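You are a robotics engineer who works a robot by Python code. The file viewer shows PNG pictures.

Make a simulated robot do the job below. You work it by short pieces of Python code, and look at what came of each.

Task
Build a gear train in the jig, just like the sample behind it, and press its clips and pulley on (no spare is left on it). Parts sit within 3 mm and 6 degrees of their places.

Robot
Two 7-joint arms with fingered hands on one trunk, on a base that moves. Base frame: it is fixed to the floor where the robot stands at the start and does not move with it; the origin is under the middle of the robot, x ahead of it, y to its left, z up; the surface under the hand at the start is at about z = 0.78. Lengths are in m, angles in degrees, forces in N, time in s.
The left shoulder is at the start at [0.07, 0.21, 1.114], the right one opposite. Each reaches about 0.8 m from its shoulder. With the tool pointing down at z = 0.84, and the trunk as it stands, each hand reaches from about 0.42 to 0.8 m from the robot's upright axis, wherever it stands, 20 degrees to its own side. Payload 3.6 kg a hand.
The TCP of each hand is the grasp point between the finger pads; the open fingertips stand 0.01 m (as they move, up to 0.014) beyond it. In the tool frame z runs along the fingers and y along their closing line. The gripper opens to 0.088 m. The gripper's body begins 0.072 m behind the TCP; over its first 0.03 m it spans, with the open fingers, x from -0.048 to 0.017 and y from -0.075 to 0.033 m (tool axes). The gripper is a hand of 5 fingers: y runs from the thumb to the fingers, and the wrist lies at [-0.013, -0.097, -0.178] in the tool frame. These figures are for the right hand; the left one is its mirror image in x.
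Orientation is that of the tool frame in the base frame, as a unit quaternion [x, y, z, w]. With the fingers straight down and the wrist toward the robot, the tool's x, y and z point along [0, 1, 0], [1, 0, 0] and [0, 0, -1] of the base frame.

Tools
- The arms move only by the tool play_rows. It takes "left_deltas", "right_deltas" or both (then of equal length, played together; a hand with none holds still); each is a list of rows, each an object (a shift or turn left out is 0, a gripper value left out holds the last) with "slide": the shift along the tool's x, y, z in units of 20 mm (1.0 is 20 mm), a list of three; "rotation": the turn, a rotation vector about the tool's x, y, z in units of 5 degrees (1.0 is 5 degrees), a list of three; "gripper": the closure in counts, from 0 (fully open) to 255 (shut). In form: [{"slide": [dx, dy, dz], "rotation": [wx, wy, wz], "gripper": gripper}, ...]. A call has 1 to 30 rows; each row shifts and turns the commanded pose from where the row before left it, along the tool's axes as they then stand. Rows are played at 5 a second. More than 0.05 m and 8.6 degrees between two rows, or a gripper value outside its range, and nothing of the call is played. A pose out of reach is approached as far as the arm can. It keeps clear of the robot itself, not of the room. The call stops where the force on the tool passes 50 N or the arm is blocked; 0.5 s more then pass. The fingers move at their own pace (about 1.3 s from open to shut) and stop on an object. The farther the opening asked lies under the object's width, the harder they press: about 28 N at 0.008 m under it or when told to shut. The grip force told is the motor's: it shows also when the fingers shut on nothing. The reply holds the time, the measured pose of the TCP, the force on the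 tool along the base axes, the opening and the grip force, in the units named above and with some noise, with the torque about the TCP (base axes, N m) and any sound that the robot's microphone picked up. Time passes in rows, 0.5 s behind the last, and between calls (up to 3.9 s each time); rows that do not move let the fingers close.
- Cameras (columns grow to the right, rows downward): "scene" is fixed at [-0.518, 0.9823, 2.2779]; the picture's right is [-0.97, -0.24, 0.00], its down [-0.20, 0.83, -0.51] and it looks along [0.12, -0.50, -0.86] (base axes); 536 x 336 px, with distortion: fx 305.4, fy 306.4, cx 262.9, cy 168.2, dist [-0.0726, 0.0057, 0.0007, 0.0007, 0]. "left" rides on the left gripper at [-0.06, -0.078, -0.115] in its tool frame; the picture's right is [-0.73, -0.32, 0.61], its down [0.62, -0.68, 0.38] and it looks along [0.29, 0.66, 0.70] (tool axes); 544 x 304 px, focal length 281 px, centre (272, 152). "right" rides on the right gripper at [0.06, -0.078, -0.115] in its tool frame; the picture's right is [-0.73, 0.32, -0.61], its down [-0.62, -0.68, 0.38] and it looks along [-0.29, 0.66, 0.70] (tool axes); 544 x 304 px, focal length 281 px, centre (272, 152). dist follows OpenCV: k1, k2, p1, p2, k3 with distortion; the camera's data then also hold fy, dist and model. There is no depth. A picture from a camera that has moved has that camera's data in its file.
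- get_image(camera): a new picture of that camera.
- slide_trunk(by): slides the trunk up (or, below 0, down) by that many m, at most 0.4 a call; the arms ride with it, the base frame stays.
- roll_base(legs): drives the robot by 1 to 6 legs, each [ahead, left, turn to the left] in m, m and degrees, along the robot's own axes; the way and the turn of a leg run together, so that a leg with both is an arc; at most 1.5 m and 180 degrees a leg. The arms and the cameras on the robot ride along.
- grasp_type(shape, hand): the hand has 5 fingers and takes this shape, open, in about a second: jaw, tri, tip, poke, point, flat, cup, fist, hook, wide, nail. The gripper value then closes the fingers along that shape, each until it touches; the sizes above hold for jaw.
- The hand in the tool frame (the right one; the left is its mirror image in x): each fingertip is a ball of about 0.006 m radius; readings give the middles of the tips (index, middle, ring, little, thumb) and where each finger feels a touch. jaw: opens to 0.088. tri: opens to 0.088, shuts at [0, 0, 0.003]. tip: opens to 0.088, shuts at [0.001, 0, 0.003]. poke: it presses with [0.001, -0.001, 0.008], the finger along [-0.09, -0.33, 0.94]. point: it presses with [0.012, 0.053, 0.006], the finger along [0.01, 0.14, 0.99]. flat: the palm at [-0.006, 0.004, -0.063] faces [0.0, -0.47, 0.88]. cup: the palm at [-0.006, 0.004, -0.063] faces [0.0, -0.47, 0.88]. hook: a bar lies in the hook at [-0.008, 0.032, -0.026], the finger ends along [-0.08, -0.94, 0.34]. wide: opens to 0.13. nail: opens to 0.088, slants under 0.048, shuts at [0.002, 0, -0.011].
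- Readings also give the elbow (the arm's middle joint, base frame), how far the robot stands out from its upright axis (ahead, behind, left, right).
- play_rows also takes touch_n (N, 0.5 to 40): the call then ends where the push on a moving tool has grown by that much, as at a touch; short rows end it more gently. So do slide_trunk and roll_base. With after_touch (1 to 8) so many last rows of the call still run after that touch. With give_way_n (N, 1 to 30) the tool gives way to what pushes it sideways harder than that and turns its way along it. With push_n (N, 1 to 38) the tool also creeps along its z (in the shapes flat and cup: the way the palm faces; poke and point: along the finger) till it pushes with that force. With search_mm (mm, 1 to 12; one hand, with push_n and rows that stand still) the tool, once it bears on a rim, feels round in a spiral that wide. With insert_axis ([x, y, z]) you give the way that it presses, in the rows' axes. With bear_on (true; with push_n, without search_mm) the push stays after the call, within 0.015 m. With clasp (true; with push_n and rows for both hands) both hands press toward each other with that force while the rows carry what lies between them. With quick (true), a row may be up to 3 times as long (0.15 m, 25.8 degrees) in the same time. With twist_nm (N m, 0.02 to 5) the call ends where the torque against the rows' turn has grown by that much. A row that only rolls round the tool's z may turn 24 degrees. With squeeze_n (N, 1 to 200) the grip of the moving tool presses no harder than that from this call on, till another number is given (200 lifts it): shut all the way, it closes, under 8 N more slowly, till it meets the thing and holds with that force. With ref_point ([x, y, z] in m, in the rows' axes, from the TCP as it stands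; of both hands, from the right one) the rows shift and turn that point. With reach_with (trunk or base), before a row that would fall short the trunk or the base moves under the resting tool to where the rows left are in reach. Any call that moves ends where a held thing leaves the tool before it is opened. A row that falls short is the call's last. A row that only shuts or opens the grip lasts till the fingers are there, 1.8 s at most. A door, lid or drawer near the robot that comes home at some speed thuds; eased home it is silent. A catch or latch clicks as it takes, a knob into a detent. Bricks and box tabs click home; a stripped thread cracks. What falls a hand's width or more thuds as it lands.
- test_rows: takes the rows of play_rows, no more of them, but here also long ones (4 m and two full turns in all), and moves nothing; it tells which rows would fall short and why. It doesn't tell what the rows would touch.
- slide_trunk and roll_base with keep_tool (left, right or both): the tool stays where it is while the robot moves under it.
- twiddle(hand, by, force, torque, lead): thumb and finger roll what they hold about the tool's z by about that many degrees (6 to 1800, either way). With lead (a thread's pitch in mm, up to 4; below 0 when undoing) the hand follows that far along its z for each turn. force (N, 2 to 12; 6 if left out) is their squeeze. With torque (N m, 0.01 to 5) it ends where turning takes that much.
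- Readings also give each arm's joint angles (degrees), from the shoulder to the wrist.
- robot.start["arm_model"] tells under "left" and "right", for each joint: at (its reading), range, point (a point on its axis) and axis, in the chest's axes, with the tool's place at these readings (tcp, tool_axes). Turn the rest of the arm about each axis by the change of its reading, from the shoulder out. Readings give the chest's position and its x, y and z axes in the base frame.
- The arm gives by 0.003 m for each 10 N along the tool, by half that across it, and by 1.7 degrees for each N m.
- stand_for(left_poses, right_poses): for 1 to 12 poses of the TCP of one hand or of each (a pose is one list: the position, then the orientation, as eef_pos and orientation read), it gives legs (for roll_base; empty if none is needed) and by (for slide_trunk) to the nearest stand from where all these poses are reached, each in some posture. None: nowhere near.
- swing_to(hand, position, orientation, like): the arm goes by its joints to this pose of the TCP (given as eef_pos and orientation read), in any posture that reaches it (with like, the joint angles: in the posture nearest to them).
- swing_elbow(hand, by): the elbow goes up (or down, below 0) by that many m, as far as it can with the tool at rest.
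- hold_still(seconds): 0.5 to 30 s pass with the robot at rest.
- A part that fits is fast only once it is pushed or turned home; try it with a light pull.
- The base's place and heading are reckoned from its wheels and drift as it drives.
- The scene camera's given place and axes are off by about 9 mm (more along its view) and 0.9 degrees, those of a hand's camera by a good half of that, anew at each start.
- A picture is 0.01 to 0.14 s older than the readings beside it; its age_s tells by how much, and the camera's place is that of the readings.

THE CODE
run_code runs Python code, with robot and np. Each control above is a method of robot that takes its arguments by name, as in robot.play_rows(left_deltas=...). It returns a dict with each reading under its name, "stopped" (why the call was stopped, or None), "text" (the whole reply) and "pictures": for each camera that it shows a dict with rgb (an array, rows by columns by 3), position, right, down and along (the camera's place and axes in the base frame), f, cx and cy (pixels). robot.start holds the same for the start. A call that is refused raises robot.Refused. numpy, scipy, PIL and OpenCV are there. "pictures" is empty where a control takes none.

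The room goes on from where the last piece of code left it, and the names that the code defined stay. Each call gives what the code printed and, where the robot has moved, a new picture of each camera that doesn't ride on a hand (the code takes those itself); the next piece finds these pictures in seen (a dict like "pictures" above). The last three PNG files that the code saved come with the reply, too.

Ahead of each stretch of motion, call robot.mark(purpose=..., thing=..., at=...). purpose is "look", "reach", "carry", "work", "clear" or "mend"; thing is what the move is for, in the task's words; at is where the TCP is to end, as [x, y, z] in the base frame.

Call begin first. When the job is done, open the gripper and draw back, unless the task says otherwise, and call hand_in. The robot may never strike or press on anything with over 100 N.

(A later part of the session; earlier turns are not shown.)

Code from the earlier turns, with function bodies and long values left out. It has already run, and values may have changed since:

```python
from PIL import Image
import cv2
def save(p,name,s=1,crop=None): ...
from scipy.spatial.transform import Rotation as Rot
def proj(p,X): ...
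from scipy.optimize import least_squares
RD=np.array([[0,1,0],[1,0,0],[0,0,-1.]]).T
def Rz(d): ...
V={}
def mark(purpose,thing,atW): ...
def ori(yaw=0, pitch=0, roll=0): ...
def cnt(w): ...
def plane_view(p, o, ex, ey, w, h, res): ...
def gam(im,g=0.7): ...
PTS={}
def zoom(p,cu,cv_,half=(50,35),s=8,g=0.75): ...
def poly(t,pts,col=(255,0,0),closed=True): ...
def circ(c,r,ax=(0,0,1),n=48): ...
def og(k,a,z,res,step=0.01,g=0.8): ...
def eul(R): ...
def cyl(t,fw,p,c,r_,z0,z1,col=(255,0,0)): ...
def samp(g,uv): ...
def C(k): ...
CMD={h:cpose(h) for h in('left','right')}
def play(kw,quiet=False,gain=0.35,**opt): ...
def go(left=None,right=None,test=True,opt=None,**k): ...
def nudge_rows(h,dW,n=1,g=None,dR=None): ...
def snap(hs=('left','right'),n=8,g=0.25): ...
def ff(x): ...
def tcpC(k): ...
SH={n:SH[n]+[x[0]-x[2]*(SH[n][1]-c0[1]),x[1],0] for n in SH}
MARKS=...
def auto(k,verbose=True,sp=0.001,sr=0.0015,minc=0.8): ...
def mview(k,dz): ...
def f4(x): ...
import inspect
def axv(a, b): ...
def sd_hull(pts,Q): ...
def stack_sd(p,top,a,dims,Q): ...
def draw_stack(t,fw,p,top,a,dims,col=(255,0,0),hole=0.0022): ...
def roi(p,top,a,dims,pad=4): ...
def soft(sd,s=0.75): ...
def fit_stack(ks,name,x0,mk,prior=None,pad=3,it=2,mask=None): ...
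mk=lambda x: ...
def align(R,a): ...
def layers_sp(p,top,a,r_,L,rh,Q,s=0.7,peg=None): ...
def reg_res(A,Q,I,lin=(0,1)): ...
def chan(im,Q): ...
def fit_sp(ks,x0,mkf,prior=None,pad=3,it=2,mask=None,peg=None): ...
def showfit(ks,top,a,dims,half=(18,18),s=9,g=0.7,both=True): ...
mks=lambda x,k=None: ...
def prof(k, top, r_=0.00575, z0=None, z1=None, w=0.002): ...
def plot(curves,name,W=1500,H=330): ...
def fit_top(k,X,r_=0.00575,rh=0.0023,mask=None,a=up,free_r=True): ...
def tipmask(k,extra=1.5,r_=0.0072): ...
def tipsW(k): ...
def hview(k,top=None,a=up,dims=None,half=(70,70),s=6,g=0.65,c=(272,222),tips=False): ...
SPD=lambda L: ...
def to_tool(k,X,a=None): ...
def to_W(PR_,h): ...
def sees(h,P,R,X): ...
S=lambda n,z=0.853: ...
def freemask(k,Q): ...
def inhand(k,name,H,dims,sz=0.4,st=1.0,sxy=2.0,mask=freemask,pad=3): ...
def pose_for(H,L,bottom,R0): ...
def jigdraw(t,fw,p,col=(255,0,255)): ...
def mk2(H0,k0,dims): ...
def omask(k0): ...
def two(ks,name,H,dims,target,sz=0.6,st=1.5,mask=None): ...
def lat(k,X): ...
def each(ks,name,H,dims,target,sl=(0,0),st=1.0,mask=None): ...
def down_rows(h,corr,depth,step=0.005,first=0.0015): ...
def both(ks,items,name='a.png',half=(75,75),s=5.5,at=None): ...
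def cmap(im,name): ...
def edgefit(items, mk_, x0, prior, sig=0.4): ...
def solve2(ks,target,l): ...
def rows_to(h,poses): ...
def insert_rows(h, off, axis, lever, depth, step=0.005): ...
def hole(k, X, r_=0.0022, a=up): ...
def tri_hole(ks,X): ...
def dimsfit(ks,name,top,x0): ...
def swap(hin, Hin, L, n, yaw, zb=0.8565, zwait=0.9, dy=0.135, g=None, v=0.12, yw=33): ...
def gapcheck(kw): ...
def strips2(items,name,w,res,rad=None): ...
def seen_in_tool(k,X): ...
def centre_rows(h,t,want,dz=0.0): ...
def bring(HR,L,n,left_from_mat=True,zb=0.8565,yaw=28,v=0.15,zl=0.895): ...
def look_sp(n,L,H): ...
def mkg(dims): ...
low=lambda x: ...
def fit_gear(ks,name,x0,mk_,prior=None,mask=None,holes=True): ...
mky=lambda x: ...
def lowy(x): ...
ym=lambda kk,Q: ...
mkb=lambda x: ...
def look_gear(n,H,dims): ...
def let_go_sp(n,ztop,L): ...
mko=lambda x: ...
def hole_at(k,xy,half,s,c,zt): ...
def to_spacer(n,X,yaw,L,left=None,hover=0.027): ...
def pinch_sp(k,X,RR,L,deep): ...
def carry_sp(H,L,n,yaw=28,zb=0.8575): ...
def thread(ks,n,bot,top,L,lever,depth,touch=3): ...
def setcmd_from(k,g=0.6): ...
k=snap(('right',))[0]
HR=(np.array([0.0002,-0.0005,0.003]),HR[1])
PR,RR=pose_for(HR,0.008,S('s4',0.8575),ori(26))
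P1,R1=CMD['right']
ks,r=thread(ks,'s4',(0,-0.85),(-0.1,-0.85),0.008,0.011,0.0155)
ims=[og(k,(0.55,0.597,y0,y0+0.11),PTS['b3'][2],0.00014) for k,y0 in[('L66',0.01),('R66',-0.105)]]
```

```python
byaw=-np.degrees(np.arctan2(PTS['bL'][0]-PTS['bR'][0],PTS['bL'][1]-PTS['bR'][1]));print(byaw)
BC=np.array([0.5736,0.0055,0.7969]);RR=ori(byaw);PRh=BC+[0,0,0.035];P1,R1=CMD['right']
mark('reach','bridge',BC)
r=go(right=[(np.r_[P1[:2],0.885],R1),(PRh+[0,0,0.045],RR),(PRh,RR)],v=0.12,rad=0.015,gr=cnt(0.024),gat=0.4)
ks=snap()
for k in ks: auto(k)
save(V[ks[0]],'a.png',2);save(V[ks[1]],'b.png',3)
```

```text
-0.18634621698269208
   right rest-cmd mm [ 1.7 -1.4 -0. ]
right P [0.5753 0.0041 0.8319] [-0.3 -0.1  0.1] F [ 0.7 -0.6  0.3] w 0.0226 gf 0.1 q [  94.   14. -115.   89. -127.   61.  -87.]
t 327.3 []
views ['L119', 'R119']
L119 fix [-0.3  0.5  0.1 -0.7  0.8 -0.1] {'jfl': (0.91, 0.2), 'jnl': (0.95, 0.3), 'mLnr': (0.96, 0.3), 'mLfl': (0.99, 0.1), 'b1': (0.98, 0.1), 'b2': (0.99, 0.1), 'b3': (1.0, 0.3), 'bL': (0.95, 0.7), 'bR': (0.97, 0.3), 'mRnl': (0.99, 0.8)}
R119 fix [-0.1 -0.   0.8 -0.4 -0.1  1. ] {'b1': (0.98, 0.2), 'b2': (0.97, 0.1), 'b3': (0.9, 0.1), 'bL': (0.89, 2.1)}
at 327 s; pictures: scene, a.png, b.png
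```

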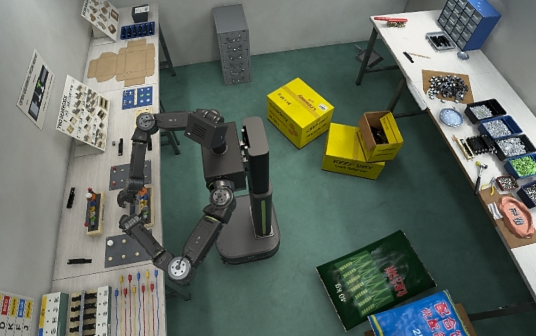

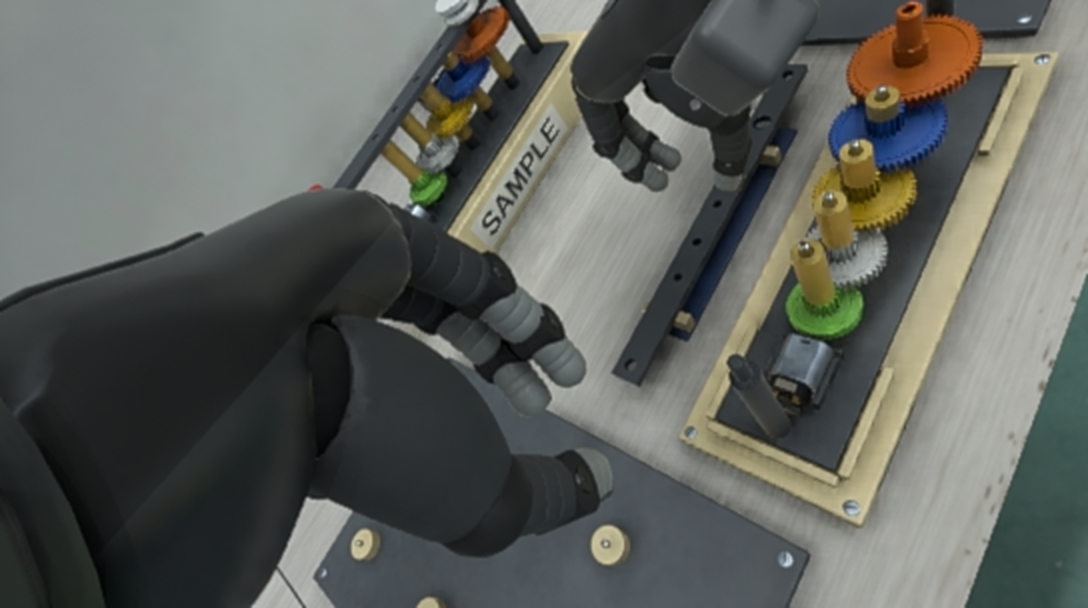

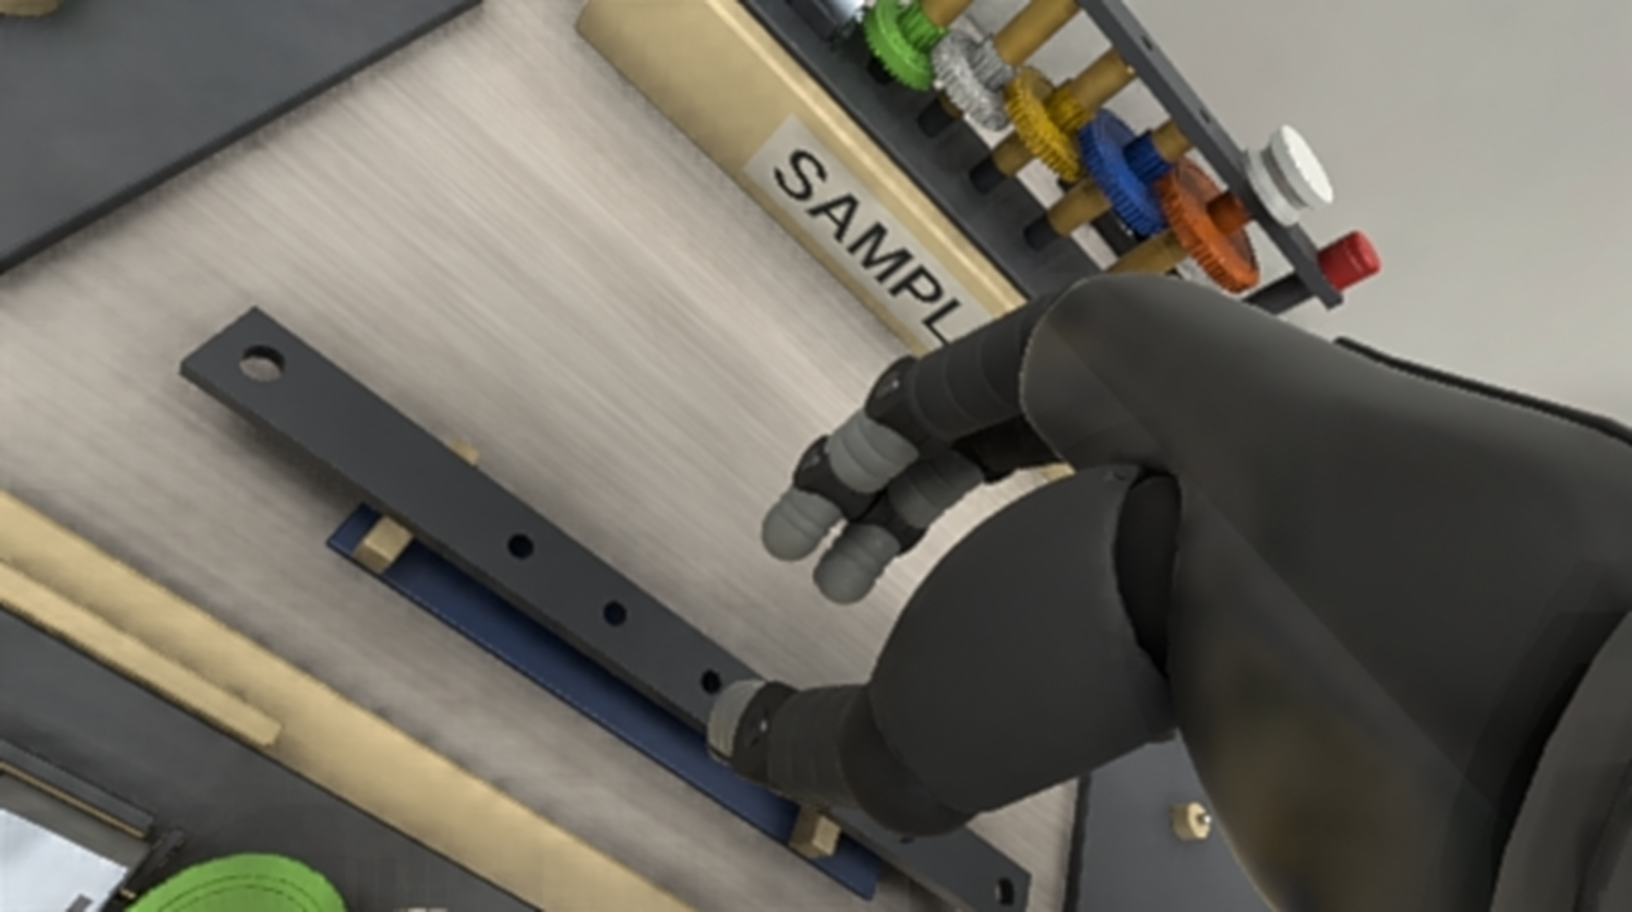

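```python
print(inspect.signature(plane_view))
def side_view(k,x,y0,y1,z0,z1,res=0.0001,g=0.6,gain=1.0):
    ys=np.arange(y1,y0,-res);zs=np.arange(z1,z0,-res);X=np.stack(np.broadcast_arrays(x+0*ys[None,:],ys[None,:],zs[:,None]),-1)
    im=gam(np.clip(samp(np.asarray(C(k)['rgb']),proj(C(k),X))*gain,0,255),g).copy()
    for z in np.arange(np.ceil(z0/0.002)*0.002,z1,0.002):
        r_=int(round((z1-z)/res));cv2.line(im,(0,r_),(12,r_),(255,0,0),1);cv2.putText(im,'%d'%round(z*1000),(14,r_+4),0,0.33,(255,0,0),1)
    for y in np.arange(np.ceil(y0/0.01)*0.01,y1,0.01):
        c=int(round((y1-y)/res));cv2.line(im,(c,0),(c,8),(255,0,0),1);cv2.putText(im,'%d'%round(y*1000),(c-10,19),0,0.33,(255,0,0),1)
    return im
Image.fromarray(np.vstack([side_view('R119',0.5658,0.0,0.115,0.78,0.806,gain=1.6),side_view('R58',0.5658,0.0,0.115,0.78,0.806,gain=1.6),side_view('R59',0.5658,0.0,0.115,0.78,0.806,gain=1.6)])).save('a.png')
```

```text
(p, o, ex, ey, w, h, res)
at 327 s; pictures: a.png
```

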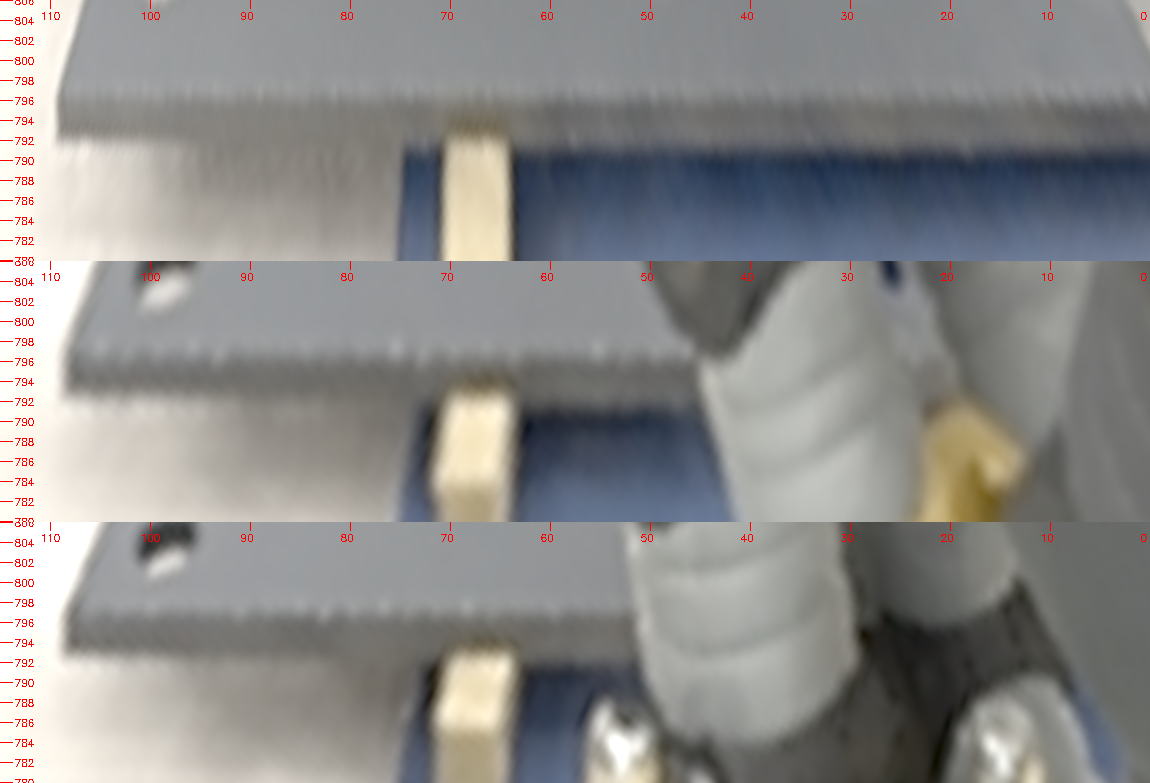

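```python
setcmd_from(ks[1],0.6)
PR=np.array([0.5736,0.0055,0.7973])-RR@[0,0.0,0]
r=go(right=[(PR+[0,0,0.02],RR),(PR,RR)],v=0.03,opt=dict(touch_n=3))
ks=snap()
for k in ks: auto(k)
print(tcpC(ks[1])[0],CMD['right'][0],eul(tcpC(ks[1])[1]));print(tipsW(ks[1]))
BH={n:PTS[n]-np.array([0.5736,0.0055,0.7969]) for n in('bL','b1','b2','b3','b4','b5','bR')}
BRAD=dict(bL=0.00315,b1=0.0024,b2=0.0024,b3=0.0024,b4=0.0024,b5=0.0049,bR=0.00315)
Rb0=Rz(byaw);BH={n:np.r_[0,(Rb0.T@v)[1],0] for n,v in BH.items()};BY=(0.1095-0.0055,-0.0985-0.0055)
def draw_bridge(t,fw,p,c,Rb,col=(255,0,0)):
    for z in(0,-0.0041): poly(t,fw(proj(p,np.array([[-0.0078,BY[0],z],[0.0078,BY[0],z],[0.0078,BY[1],z],[-0.0078,BY[1],z]])@Rb.T+c)),col)
    for n in BH: poly(t,fw(proj(p,circ(c+Rb@BH[n],BRAD[n],Rb[:,2]))),col)
p=C(ks[1]);t,fw,bw=zoom(p,200,190,(200,114),4,0.6);draw_bridge(t,fw,p,BC,Rb0);Image.fromarray(t).save('b.png')
p=C(ks[0]);t,fw,bw=zoom(p,*proj(p,BC),(50,50),8,0.6);draw_bridge(t,fw,p,BC,Rb0)
for cc in tipsW(ks[1]): poly(t,fw(proj(p,circ(cc,0.006,cc-p['position']))),(0,255,255))
Image.fromarray(t).save('a.png')
```

```text
R119 marks-cmd [ 0.2 -0.2  0.8]
   right rest-cmd mm [ 0.1 -0.3 -0.4]
right P [0.5737 0.0052 0.7969] [-0.2 -0.1  0.2] F [ 0.4 -0.3  0.3] w 0.0226 gf 0.1 q [  90.   12. -117.   86. -130.   59.  -85.]
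t 329.7 []
views ['L120', 'R120']
L120 fix [-0.3  0.6  0.1 -0.8  0.7 -1. ] {'jfl': (0.94, 0.2), 'jnl': (0.95, 0.5), 'mLnr': (0.96, 0.4), 'mRfl': (0.98, 0.3), 'mLfl': (0.99, 0.3), 'b1': (0.98, 0.2), 'b2': (0.97, 0.2), 'b3': (0.97, 0.2), 'bL': (0.98, 0.6), 'mRnl': (0.99, 0.5)}
R120 fix [-0.3  0.5 -0.5 -0.6  0.2  1.5] {'b1': (0.99, 0.3), 'b2': (0.98, 0.1), 'b3': (0.96, 0.1), 'bL': (0.93, 0.9)}
[0.5734 0.0059 0.7966] [0.5736 0.0054 0.7972] [-0.12 -0.08  0.08]
[[ 0.5916  0.0144  0.7946]
 [ 0.591  -0.0012  0.794 ]
 [ 0.5552  0.0061  0.7944]]
at 330 s; pictures: scene, b.png, a.png
```

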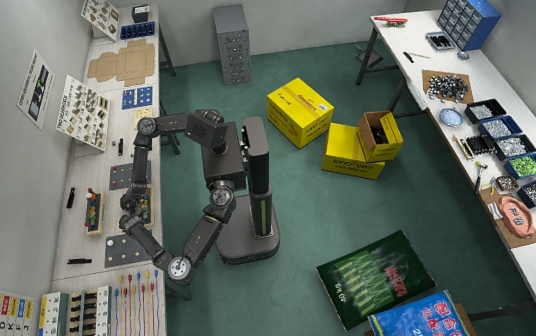

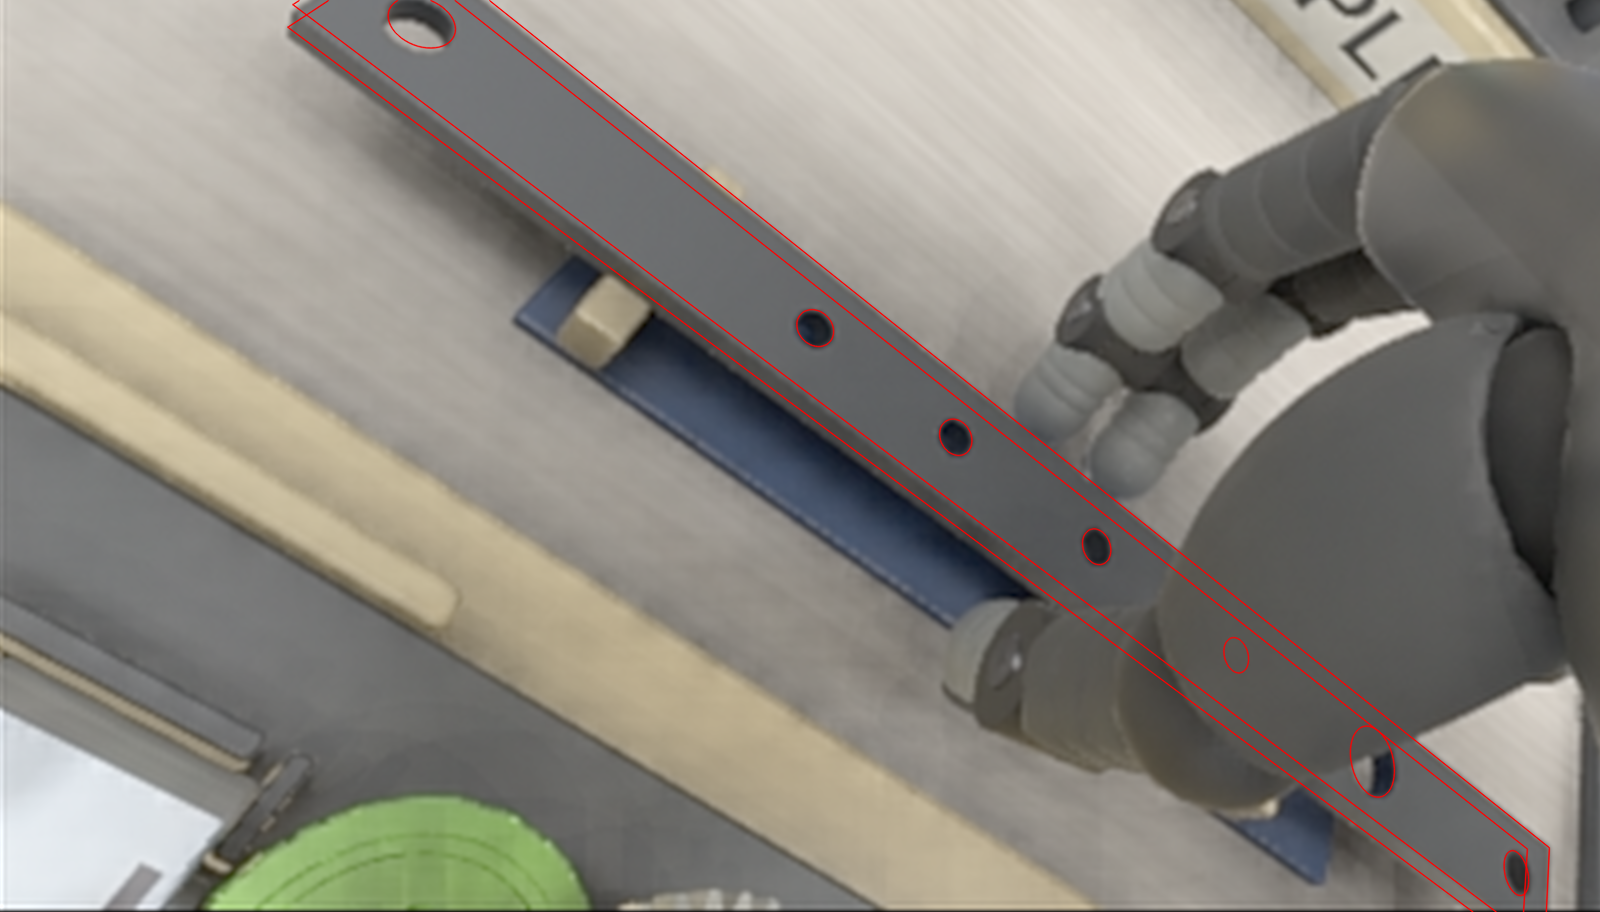

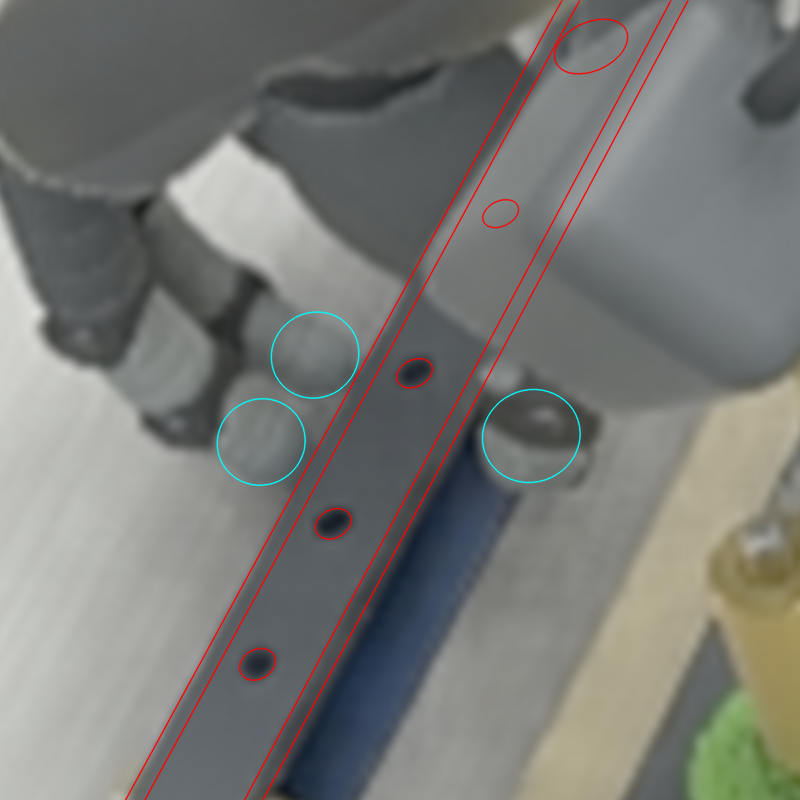

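```python
setcmd_from(ks[1])
for n in BH: MARKS.pop(n,None)
r=play({'right_deltas':nudge_rows('right',[0,0,0.0005],1,255)},squeeze_n=5)
assert all(r['right_touch'][i] for i in(0,1,4))
mark('carry','bridge',CMD['right'][0]+[0,0,0.012])
r=go(right=[(CMD['right'][0]+[0,0,0.012],CMD['right'][1])],v=0.02)
ks=snap()
for k in ks: auto(k)
P,R=tcpC(ks[1]);HB=(np.array([0,0,0.0027-0.0021]),RR.T@Rb0)
def bridgeW(k,HB):
    P,R=tcpC(k);return P+R@HB[0],R@HB[1]
p=C(ks[1]);t,fw,bw=zoom(p,215,180,(200,124),4,0.6);draw_bridge(t,fw,p,*bridgeW(ks[1],HB));Image.fromarray(t).save('b.png')
p=C(ks[0]);t,fw,bw=zoom(p,350,120,(70,100),5,0.6);draw_bridge(t,fw,p,*bridgeW(ks[1],HB));Image.fromarray(t).save('a.png')
```

```text
R120 marks-cmd [-0.2  0.5 -0.6]
   right rest-cmd mm [-0.3 -0.3 -0.5]
right P [0.5732 0.0054 0.7969] [-0.2 -0.1  0.2] F [ 0.7 -1.   0.1] w 0.0135 gf 5.3 q [  90.   12. -117.   86. -130.   59.  -85.]
   tips [[0.0072, 0.0137, 0.0036], [-0.0076, 0.0129, 0.0032], [0.0, -0.0111, 0.0016]] touch [[0.0069, 0.0103, 0.0027], [-0.0073, 0.0096, 0.0029], None, None, [0.0005, -0.0074, 0.0024]]
t 331.3 []
   right rest-cmd mm [-1.4 -0.4 -0.5]
right P [0.5721 0.0051 0.8087] [-0.3 -0.   0.2] F [ 0.8  0.4 -0.6] w 0.0131 gf 4.9 q [  92.   13. -116.   87. -129.   60.  -86.]
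   tips [[0.0072, 0.0137, 0.0036], [-0.0071, 0.0124, 0.0042], [0.0, -0.0111, 0.0016]] touch [[0.0067, 0.0103, 0.0038], [-0.0064, 0.0085, 0.0038], None, None, [0.0003, -0.0063, 0.0034]]
t 332.9 []
views ['L121', 'R121']
L121 fix [-0.4  0.3  0.3 -0.4  0.6 -0.8] {'jfl': (0.91, 0.4), 'jnl': (0.95, 0.4), 'mLnr': (0.96, 0.3), 'mLfl': (0.99, 0.3), 'mRnl': (0.99, 0.4)}
R121 no marks
at 333 s; pictures: scene, b.png, a.png
```

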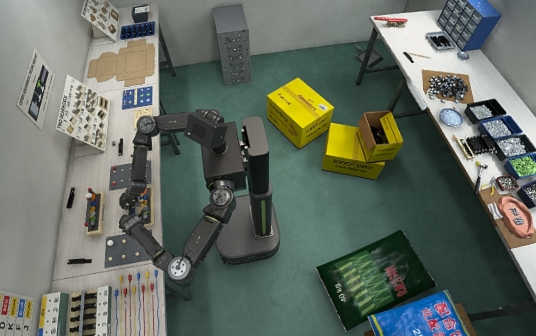

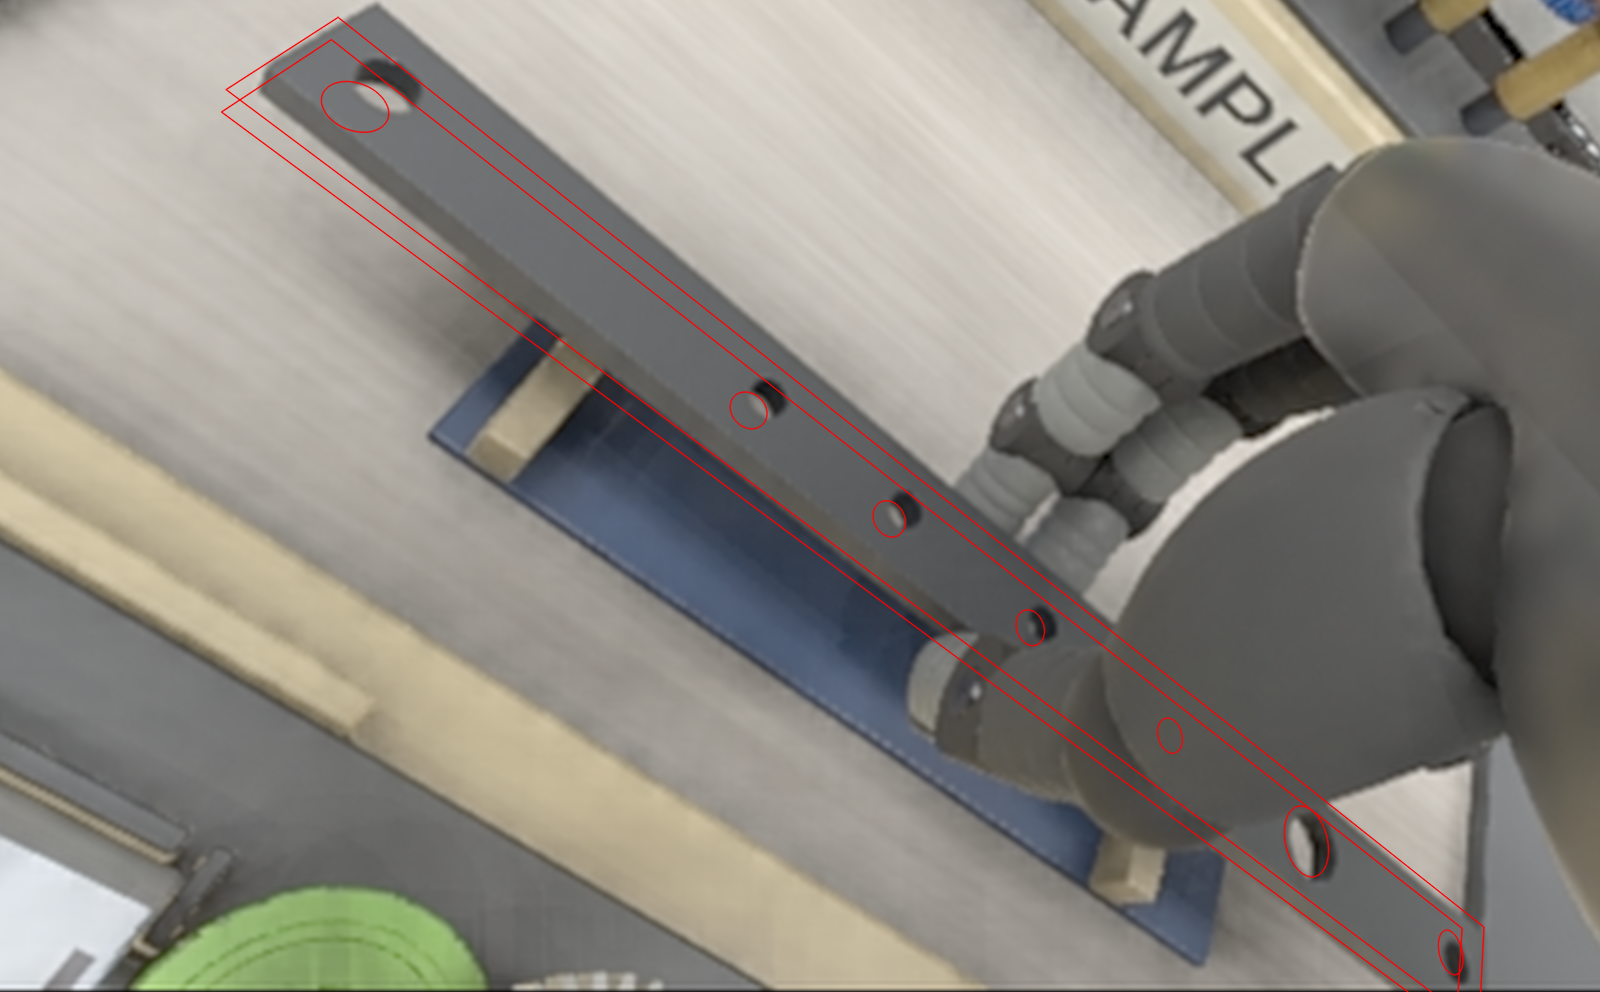

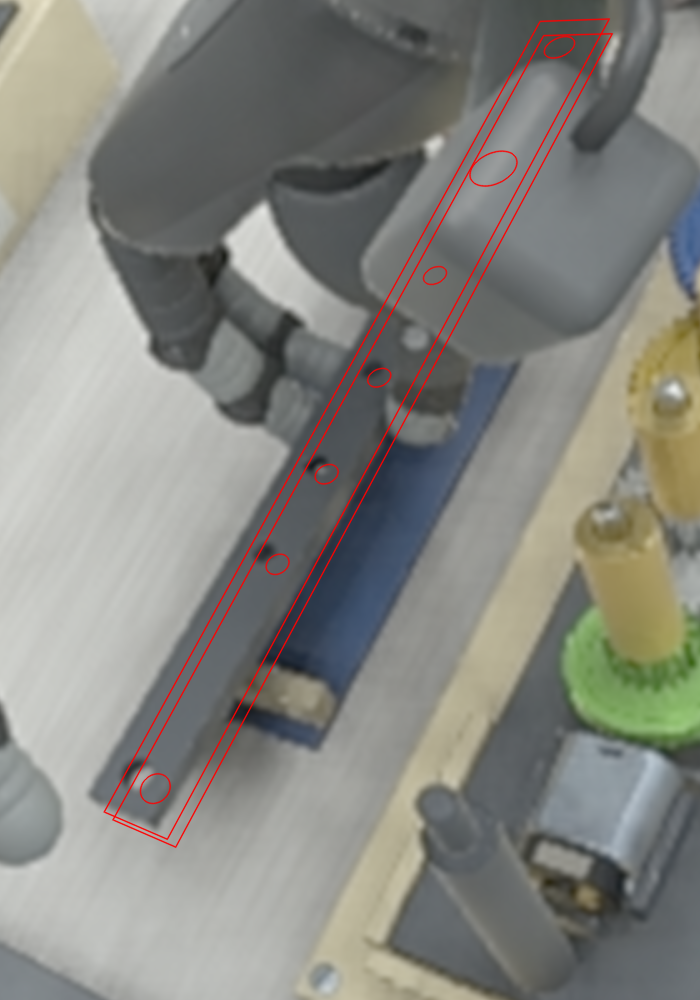

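```python
def bpose(c0,R0,x): return c0+x[:3]/1000,Rot.from_rotvec(np.radians(x[3:6])).as_matrix()@R0
def b_samples(p,c,Rb):
    cam=Rb.T@(p['position']-c);out=[]
    # (point, tangent, sign): the bridge is darker than most things behind it
    for sx in(1,-1):
        z=0 if sx*cam[0]<0.0078 else -0.0041
        for y in np.arange(BY[1]+0.003,BY[0]-0.002,0.003): out.append(([sx*0.0078,y,z],[0,1,0],[sx,0,0]))
    for y,sy in((BY[0],1),(BY[1],-1)):
        z=0 if sy*(cam[1]-y)<0 else -0.0041
        for x in np.arange(-0.006,0.0061,0.0015): out.append(([x,y,z],[1,0,0],[0,sy,0]))
    for n in BH:
        for a in np.linspace(0,2*np.pi,14,endpoint=False): out.append((BH[n]+BRAD[n]*np.array([np.cos(a),np.sin(a),0]),[-np.sin(a),np.cos(a),0],[0,0,0]))
    return [np.array(v,float) for v in zip(*out)]
def b_edges(k,c,Rb,rng=2.0,occ=None):
    p=C(k);Xs,Ts,Ns=b_samples(p,c,Rb);u=proj(p,Xs@Rb.T+c);t=proj(p,(Xs+Ts*1e-4)@Rb.T+c)-u;t/=np.linalg.norm(t,axis=1)[:,None];nn=np.c_[t[:,1],-t[:,0]]
    s=np.arange(-rng-0.6,rng+0.61,0.1);im=np.asarray(p['rgb'],np.float32)
    I=np.mean([samp(im,u[:,None,:]+s[None,:,None]*nn[:,None,:]+o*t[:,None,:]).astype(float) for o in(-0.6,0,0.6)],0)@[.3,.59,.11]
    I=np.log(I+25);G=np.abs(I[:,12:]-I[:,:-12]);j=G.argmax(1);g=G.max(1);ok=(j>0)&(j<G.shape[1]-1)&(g>0.13)&(u[:,0]>3)&(u[:,0]<540)&(u[:,1]>3)&(u[:,1]<300)
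    if occ is not None: ok&=~occ(k,Xs,u)
    return Xs[ok],(u+s[6:-6][j][:,None]*nn)[ok],nn[ok]
def b_occ(k,Xs,u):
    if k[0]=='R': return (Xs[:,1]<0.016)&(Xs[:,1]>-0.066)&~((np.abs(Xs[:,1]-BH['b3'][1])<0.003)&(np.abs(Xs[:,0])<0.003))
    return Xs[:,1]<0.02
def fit_bridge(ks,c,Rb,sp=(2,2,1.0,1.0,1.5,2),rngs=(3,2,1.3),occ=b_occ):
    x=np.zeros(6)
    for rng in rngs:
        D=[(C(k),*b_edges(k,*bpose(c,Rb,x),rng,occ)) for k in ks]
        def f(x):
            c_,R_=bpose(c,Rb,x);e=np.concatenate([((proj(p,X@R_.T+c_)-u)*nn).sum(1) for p,X,u,nn in D])/0.4
            return np.r_[np.sign(e)*np.sqrt(np.log1p(e*e)),x/np.array(sp)]
        s_=least_squares(f,x);x=s_.x
    print('fit',np.round(x,2),[len(d[1]) for d in D],'rms',round(float(np.sqrt(np.mean(s_.fun[:-6]**2))),2));return bpose(c,Rb,x)
p=C('R121');_,fw,bw=zoom(p,215,180,(200,124),4,0.6);cl=dict(bL=(388,86),b1=(767,398),b2=(904,510),b3=(1041,624),b5=(1310,845),bR=(1453,962))
c0,Rb_=bridgeW('R121',HB)
s_=least_squares(lambda x:np.r_[np.concatenate([proj(p,(lambda c,R:c+R@BH[n])(*bpose(c0,Rb_,x)))-bw(u) for n,u in cl.items()])/0.5,x/[2,2,0.5,1,1,2]],np.zeros(6));print(np.round(s_.x,2))
c1,Rb1=bpose(c0,Rb_,s_.x);c1,Rb1=fit_bridge(['R121'],c1,Rb1);c2,Rb2=fit_bridge(['R121','L121'],c1,Rb1)
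for c_,R_ in((c1,Rb1),(c2,Rb2)):print(np.round(c_,4),np.round(np.degrees(Rot.from_matrix(R_).as_rotvec()),2))
t,fw,bw=zoom(p,215,180,(200,124),4,0.6);draw_bridge(t,fw,p,c2,Rb2);Image.fromarray(t).save('b.png')
p=C(ks[0]);t,fw,bw=zoom(p,340,150,(55,70),7,0.6);draw_bridge(t,fw,p,c2,Rb2);Image.fromarray(t).save('a.png')
```

```text
[ 1.18 -0.88  0.74  0.54 -0.01 -1.4 ]
fit [-0.32 -0.14  0.28 -0.05 -0.45 -0.01] [142] rms 0.72
fit [ 0.08 -0.03 -0.02 -0.01  0.3  -0.03] [143, 79] rms 0.78
[0.5736 0.0043 0.8093] [ 0.45 -0.64 -1.64]
[0.5737 0.0043 0.8093] [ 0.44 -0.34 -1.68]
at 333 s; pictures: b.png, a.png
```

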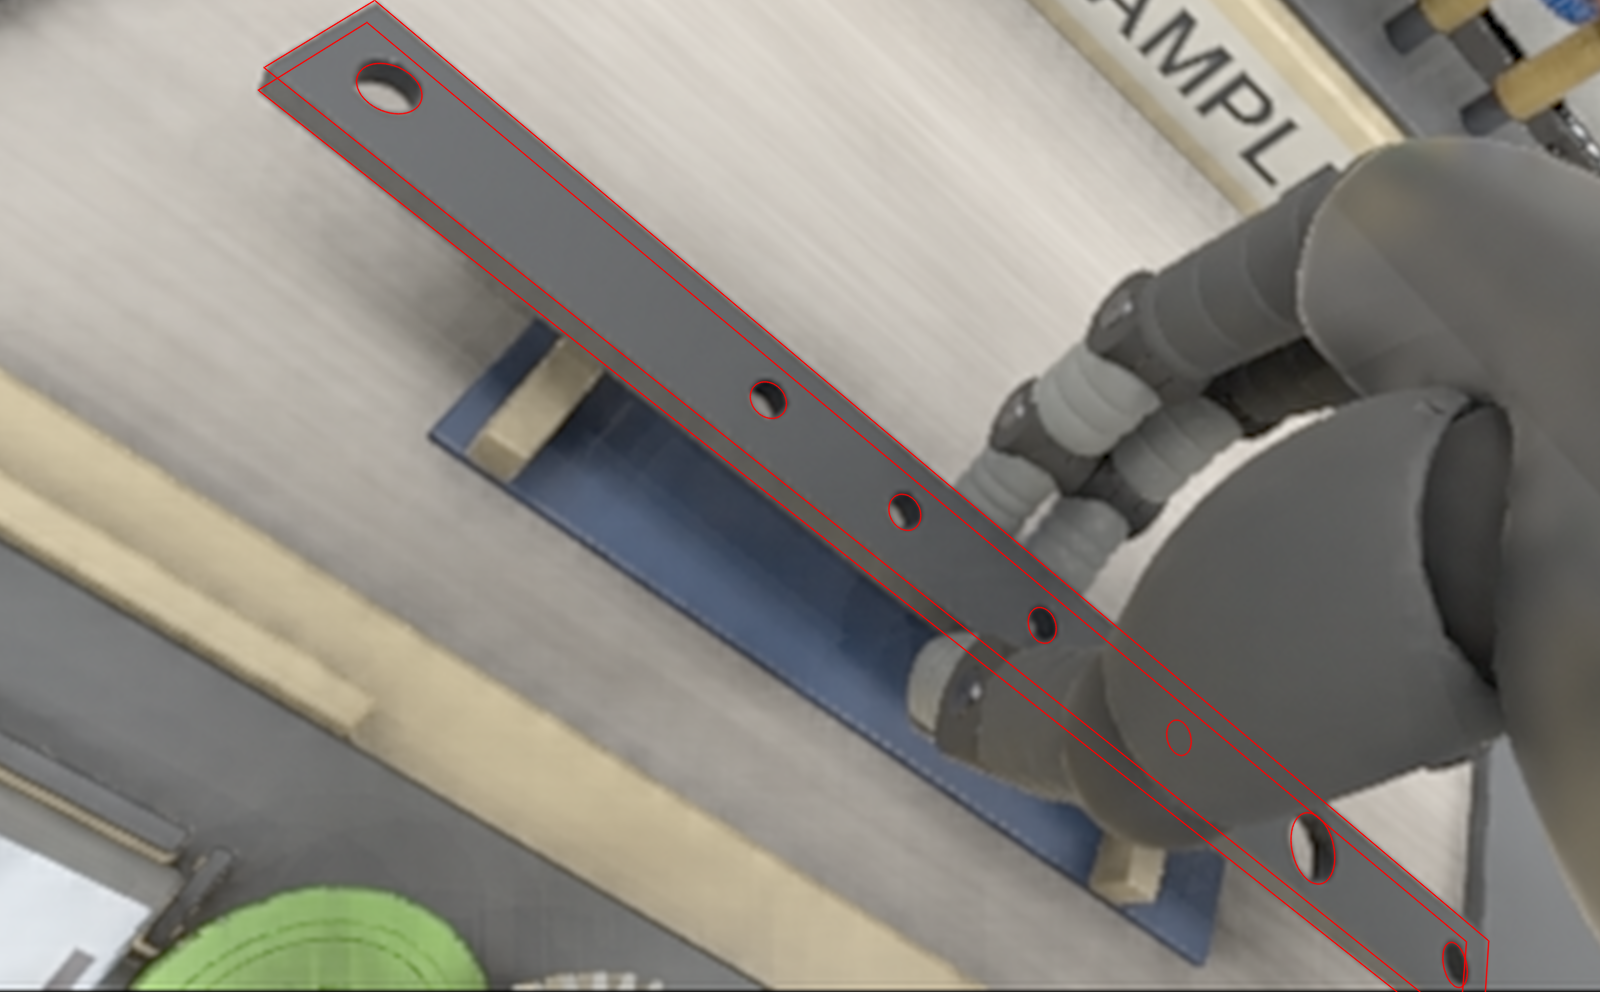

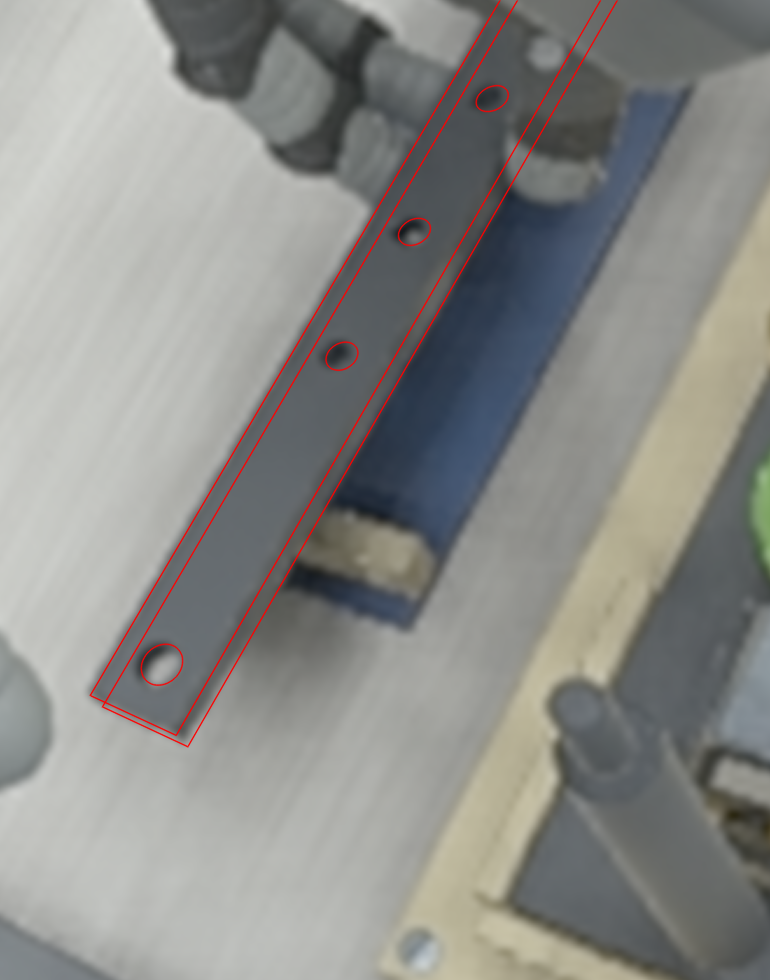

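```python
P,R=tcpC('R121');HB=(R.T@(c2-P),R.T@Rb2);print(HB[0],np.round(np.degrees(Rot.from_matrix(RD.T@HB[1].T).as_rotvec()),2) if False else '')
JN=dict(pL='bL',s1='b1',s2='b2',s3='b3',s4='b4',s5='b5',pR='bR')
print({n:np.round(SH[n][:2],4) for n in SH})
def jig_xy(J,n): return np.r_[J[:2],0]+Rz(J[2])@BH[JN[n]]
J=np.array([0.4991,0.0050,-0.35])
print({n:np.round((jig_xy(J,n)-SH[n])[:2]*1000,1) for n in SH})
strips2([(k,jig_xy(J,n),0.825,0.872) for k,n in[('L119','pL'),('L119','s1'),('L119','s2'),('L119','s3'),('L119','s4'),('L119','s5'),('L119','pR')]],'a.png',0.008,0.00007,[0.0028,0.0055])
strips2([(k,jig_xy(J,n),0.825,0.872) for k,n in[('R117','pL'),('R117','s1'),('R117','s2'),('R117','s3'),('R113','pR'),('R115','pR'),('R97','pR')]],'b.png',0.008,0.00007,[0.0028,0.0055])
```

```text
[-0.001   0.0009 -0.0004] 
{'pL': array([0.5002, 0.1002]), 's1': array([0.4993, 0.0476]), 's2': array([0.4991, 0.0254]), 's3': array([0.499 , 0.0006]), 's4': array([ 0.4988, -0.0265]), 's5': array([ 0.4986, -0.0561]), 'pR': array([ 0.4985, -0.0907])}
{'pL': array([-0.6,  0.5]), 's1': array([0.1, 0.2]), 's2': array([ 0.1, -0.1]), 's3': array([ 0.1, -0. ]), 's4': array([ 0.1, -0.1]), 's5': array([ 0.1, -0. ]), 'pR': array([ 0. , -0.3])}
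middle columns [114, 343, 572, 801, 1030, 1259, 1488] mm/px 0.06999999999999999
middle columns [114, 343, 572, 801, 1030, 1259, 1488] mm/px 0.06999999999999999
at 333 s; pictures: a.png, b.png
```

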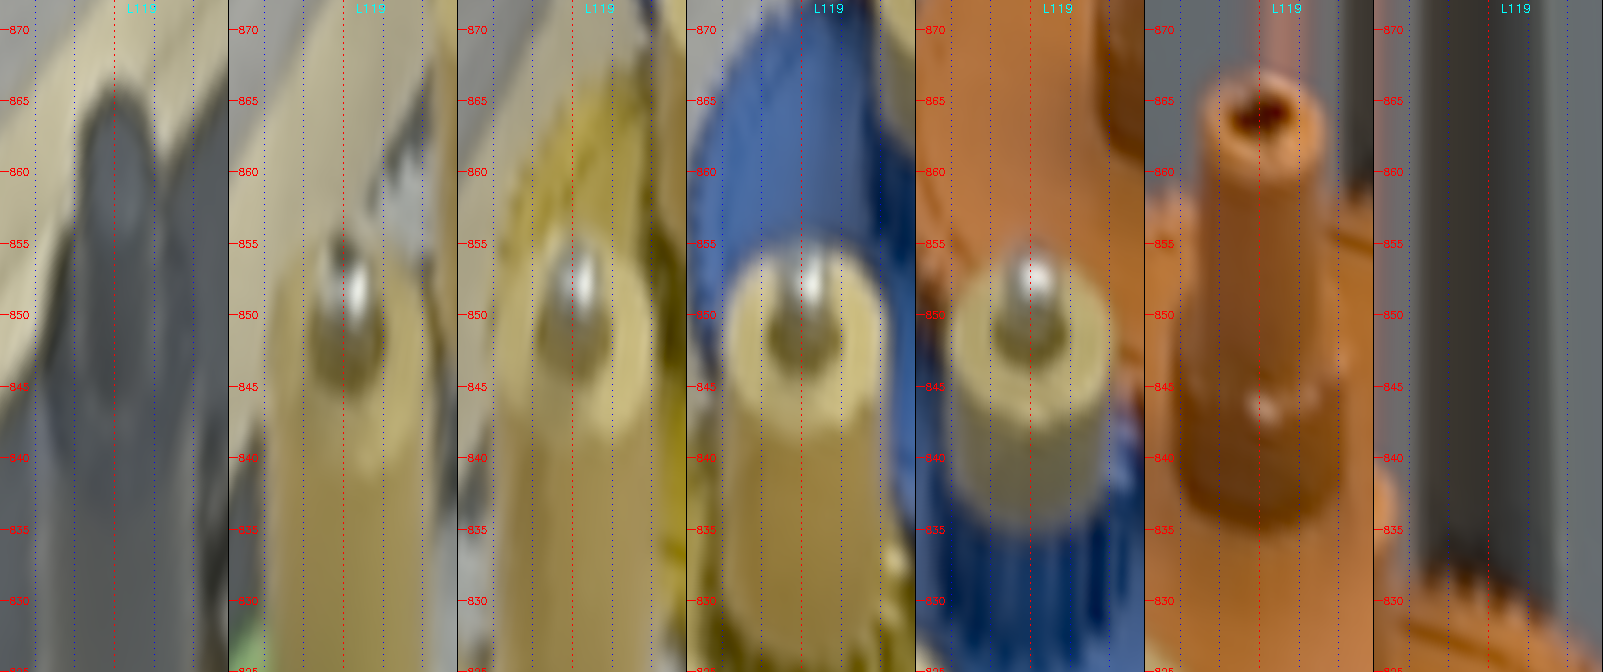

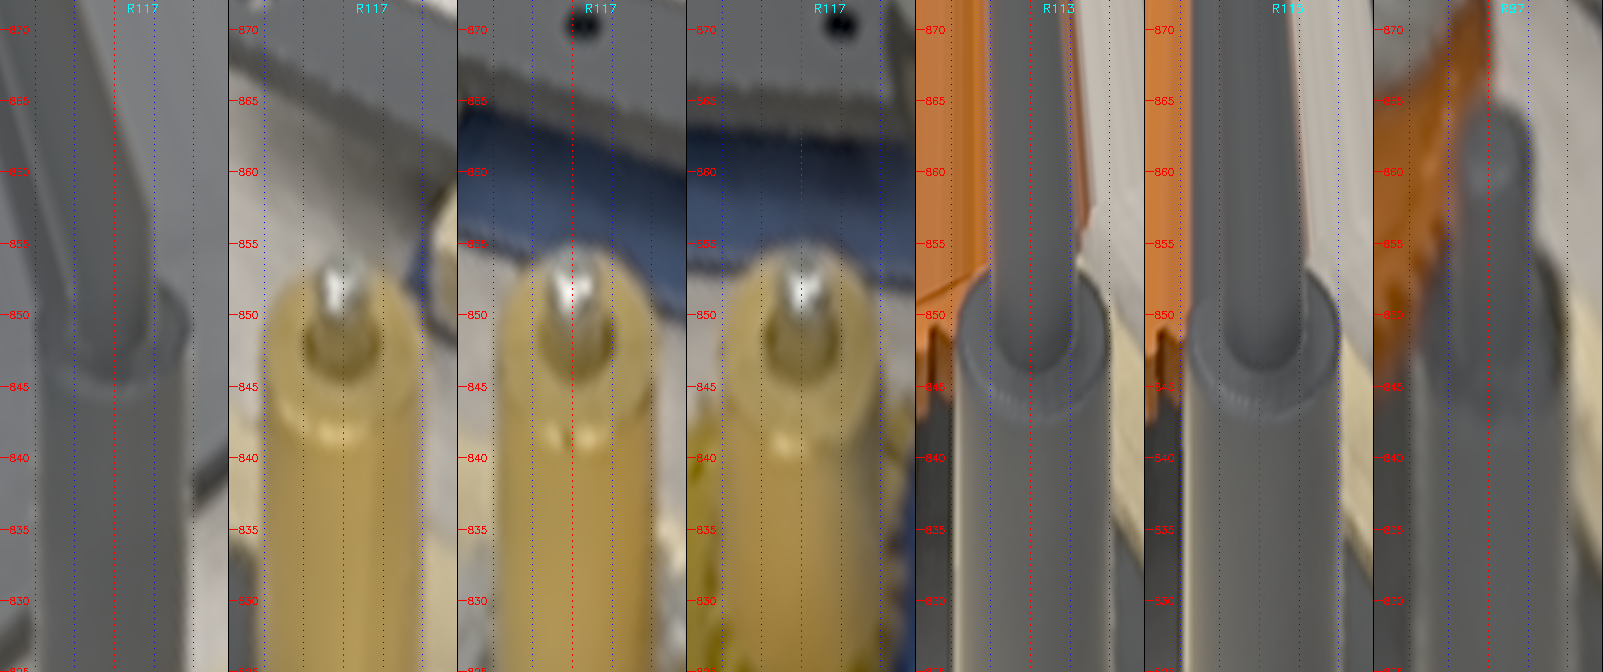

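```python
J=np.array([0.4990,0.0049,-0.35])
def hand_for_bridge(HB,c,Rb):
    R=Rb@HB[1].T;return c-R@HB[0],R
PR,RR=hand_for_bridge(HB,np.r_[J[:2],0.8712],Rz(J[2]));print(PR,eul(RR));P1,R1=CMD['right']
mark('carry','bridge',PR)
r=go(right=[(np.array([0.568,0.005,0.885]),RR),(PR+[0.002,0,0.014],RR),(PR,RR)],v=0.08,rad=0.02)
ks=snap()
for k in ks: auto(k)
c0,Rb_=bridgeW(ks[1],HB)
def jigdraw2(t,fw,p,J,col=(255,0,255)):
    for n in('pL','pR'):
        c=jig_xy(J,n);cyl(t,fw,p,c,0.0054,0.792,0.849,col);cyl(t,fw,p,c,0.0028,0.849,0.8605,col)
    for n in('s1','s2','s3','s4'): cyl(t,fw,p,jig_xy(J,n),0.0058,0.8482,0.8482,col)
    cyl(t,fw,p,jig_xy(J,'s5'),0.0044,0.849,0.8625,col)
p=C(ks[1]);t,fw,bw=zoom(p,215,180,(200,124),4,0.6);draw_bridge(t,fw,p,c0,Rb_);jigdraw2(t,fw,p,J);Image.fromarray(t).save('b.png')
p=C(ks[0]);t,fw,bw=zoom(p,400,120,(80,110),5,0.6);draw_bridge(t,fw,p,c0,Rb_);jigdraw2(t,fw,p,J);Image.fromarray(t).save('a.png')
```

```text
[0.498  0.0059 0.8708] [ 1.09 -0.48 -0.16]
   right rest-cmd mm [-0.6  0.8  0.4]
right P [0.4975 0.0067 0.8712] [ 0.8 -0.5 -0.3] F [ 0.1 -0.3 -1. ] w 0.0143 gf 5.3 q [ 104.   16. -117.  109. -124.   68.  -76.]
   tips [[0.0065, 0.0134, 0.0028], [-0.0074, 0.013, 0.0019], [0.0003, -0.0127, 0.0024]] touch [[0.0077, 0.0094, 0.0035], [-0.0078, 0.0087, 0.0029], None, None, [0.0003, -0.0071, 0.0026]]
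t 336.2 []
views ['L122', 'R122']
L122 fix [-0.4  0.3  0.3 -0.4  0.4 -1.2] {'jfl': (0.91, 0.5), 'jnl': (0.95, 0.3), 'mLnr': (0.96, 0.3), 'mRfl': (0.98, 0.1), 'mLfl': (0.99, 0.3), 'mRnl': (1.0, 0.3)}
R122 no marks
at 336 s; pictures: scene, b.png, a.png
```

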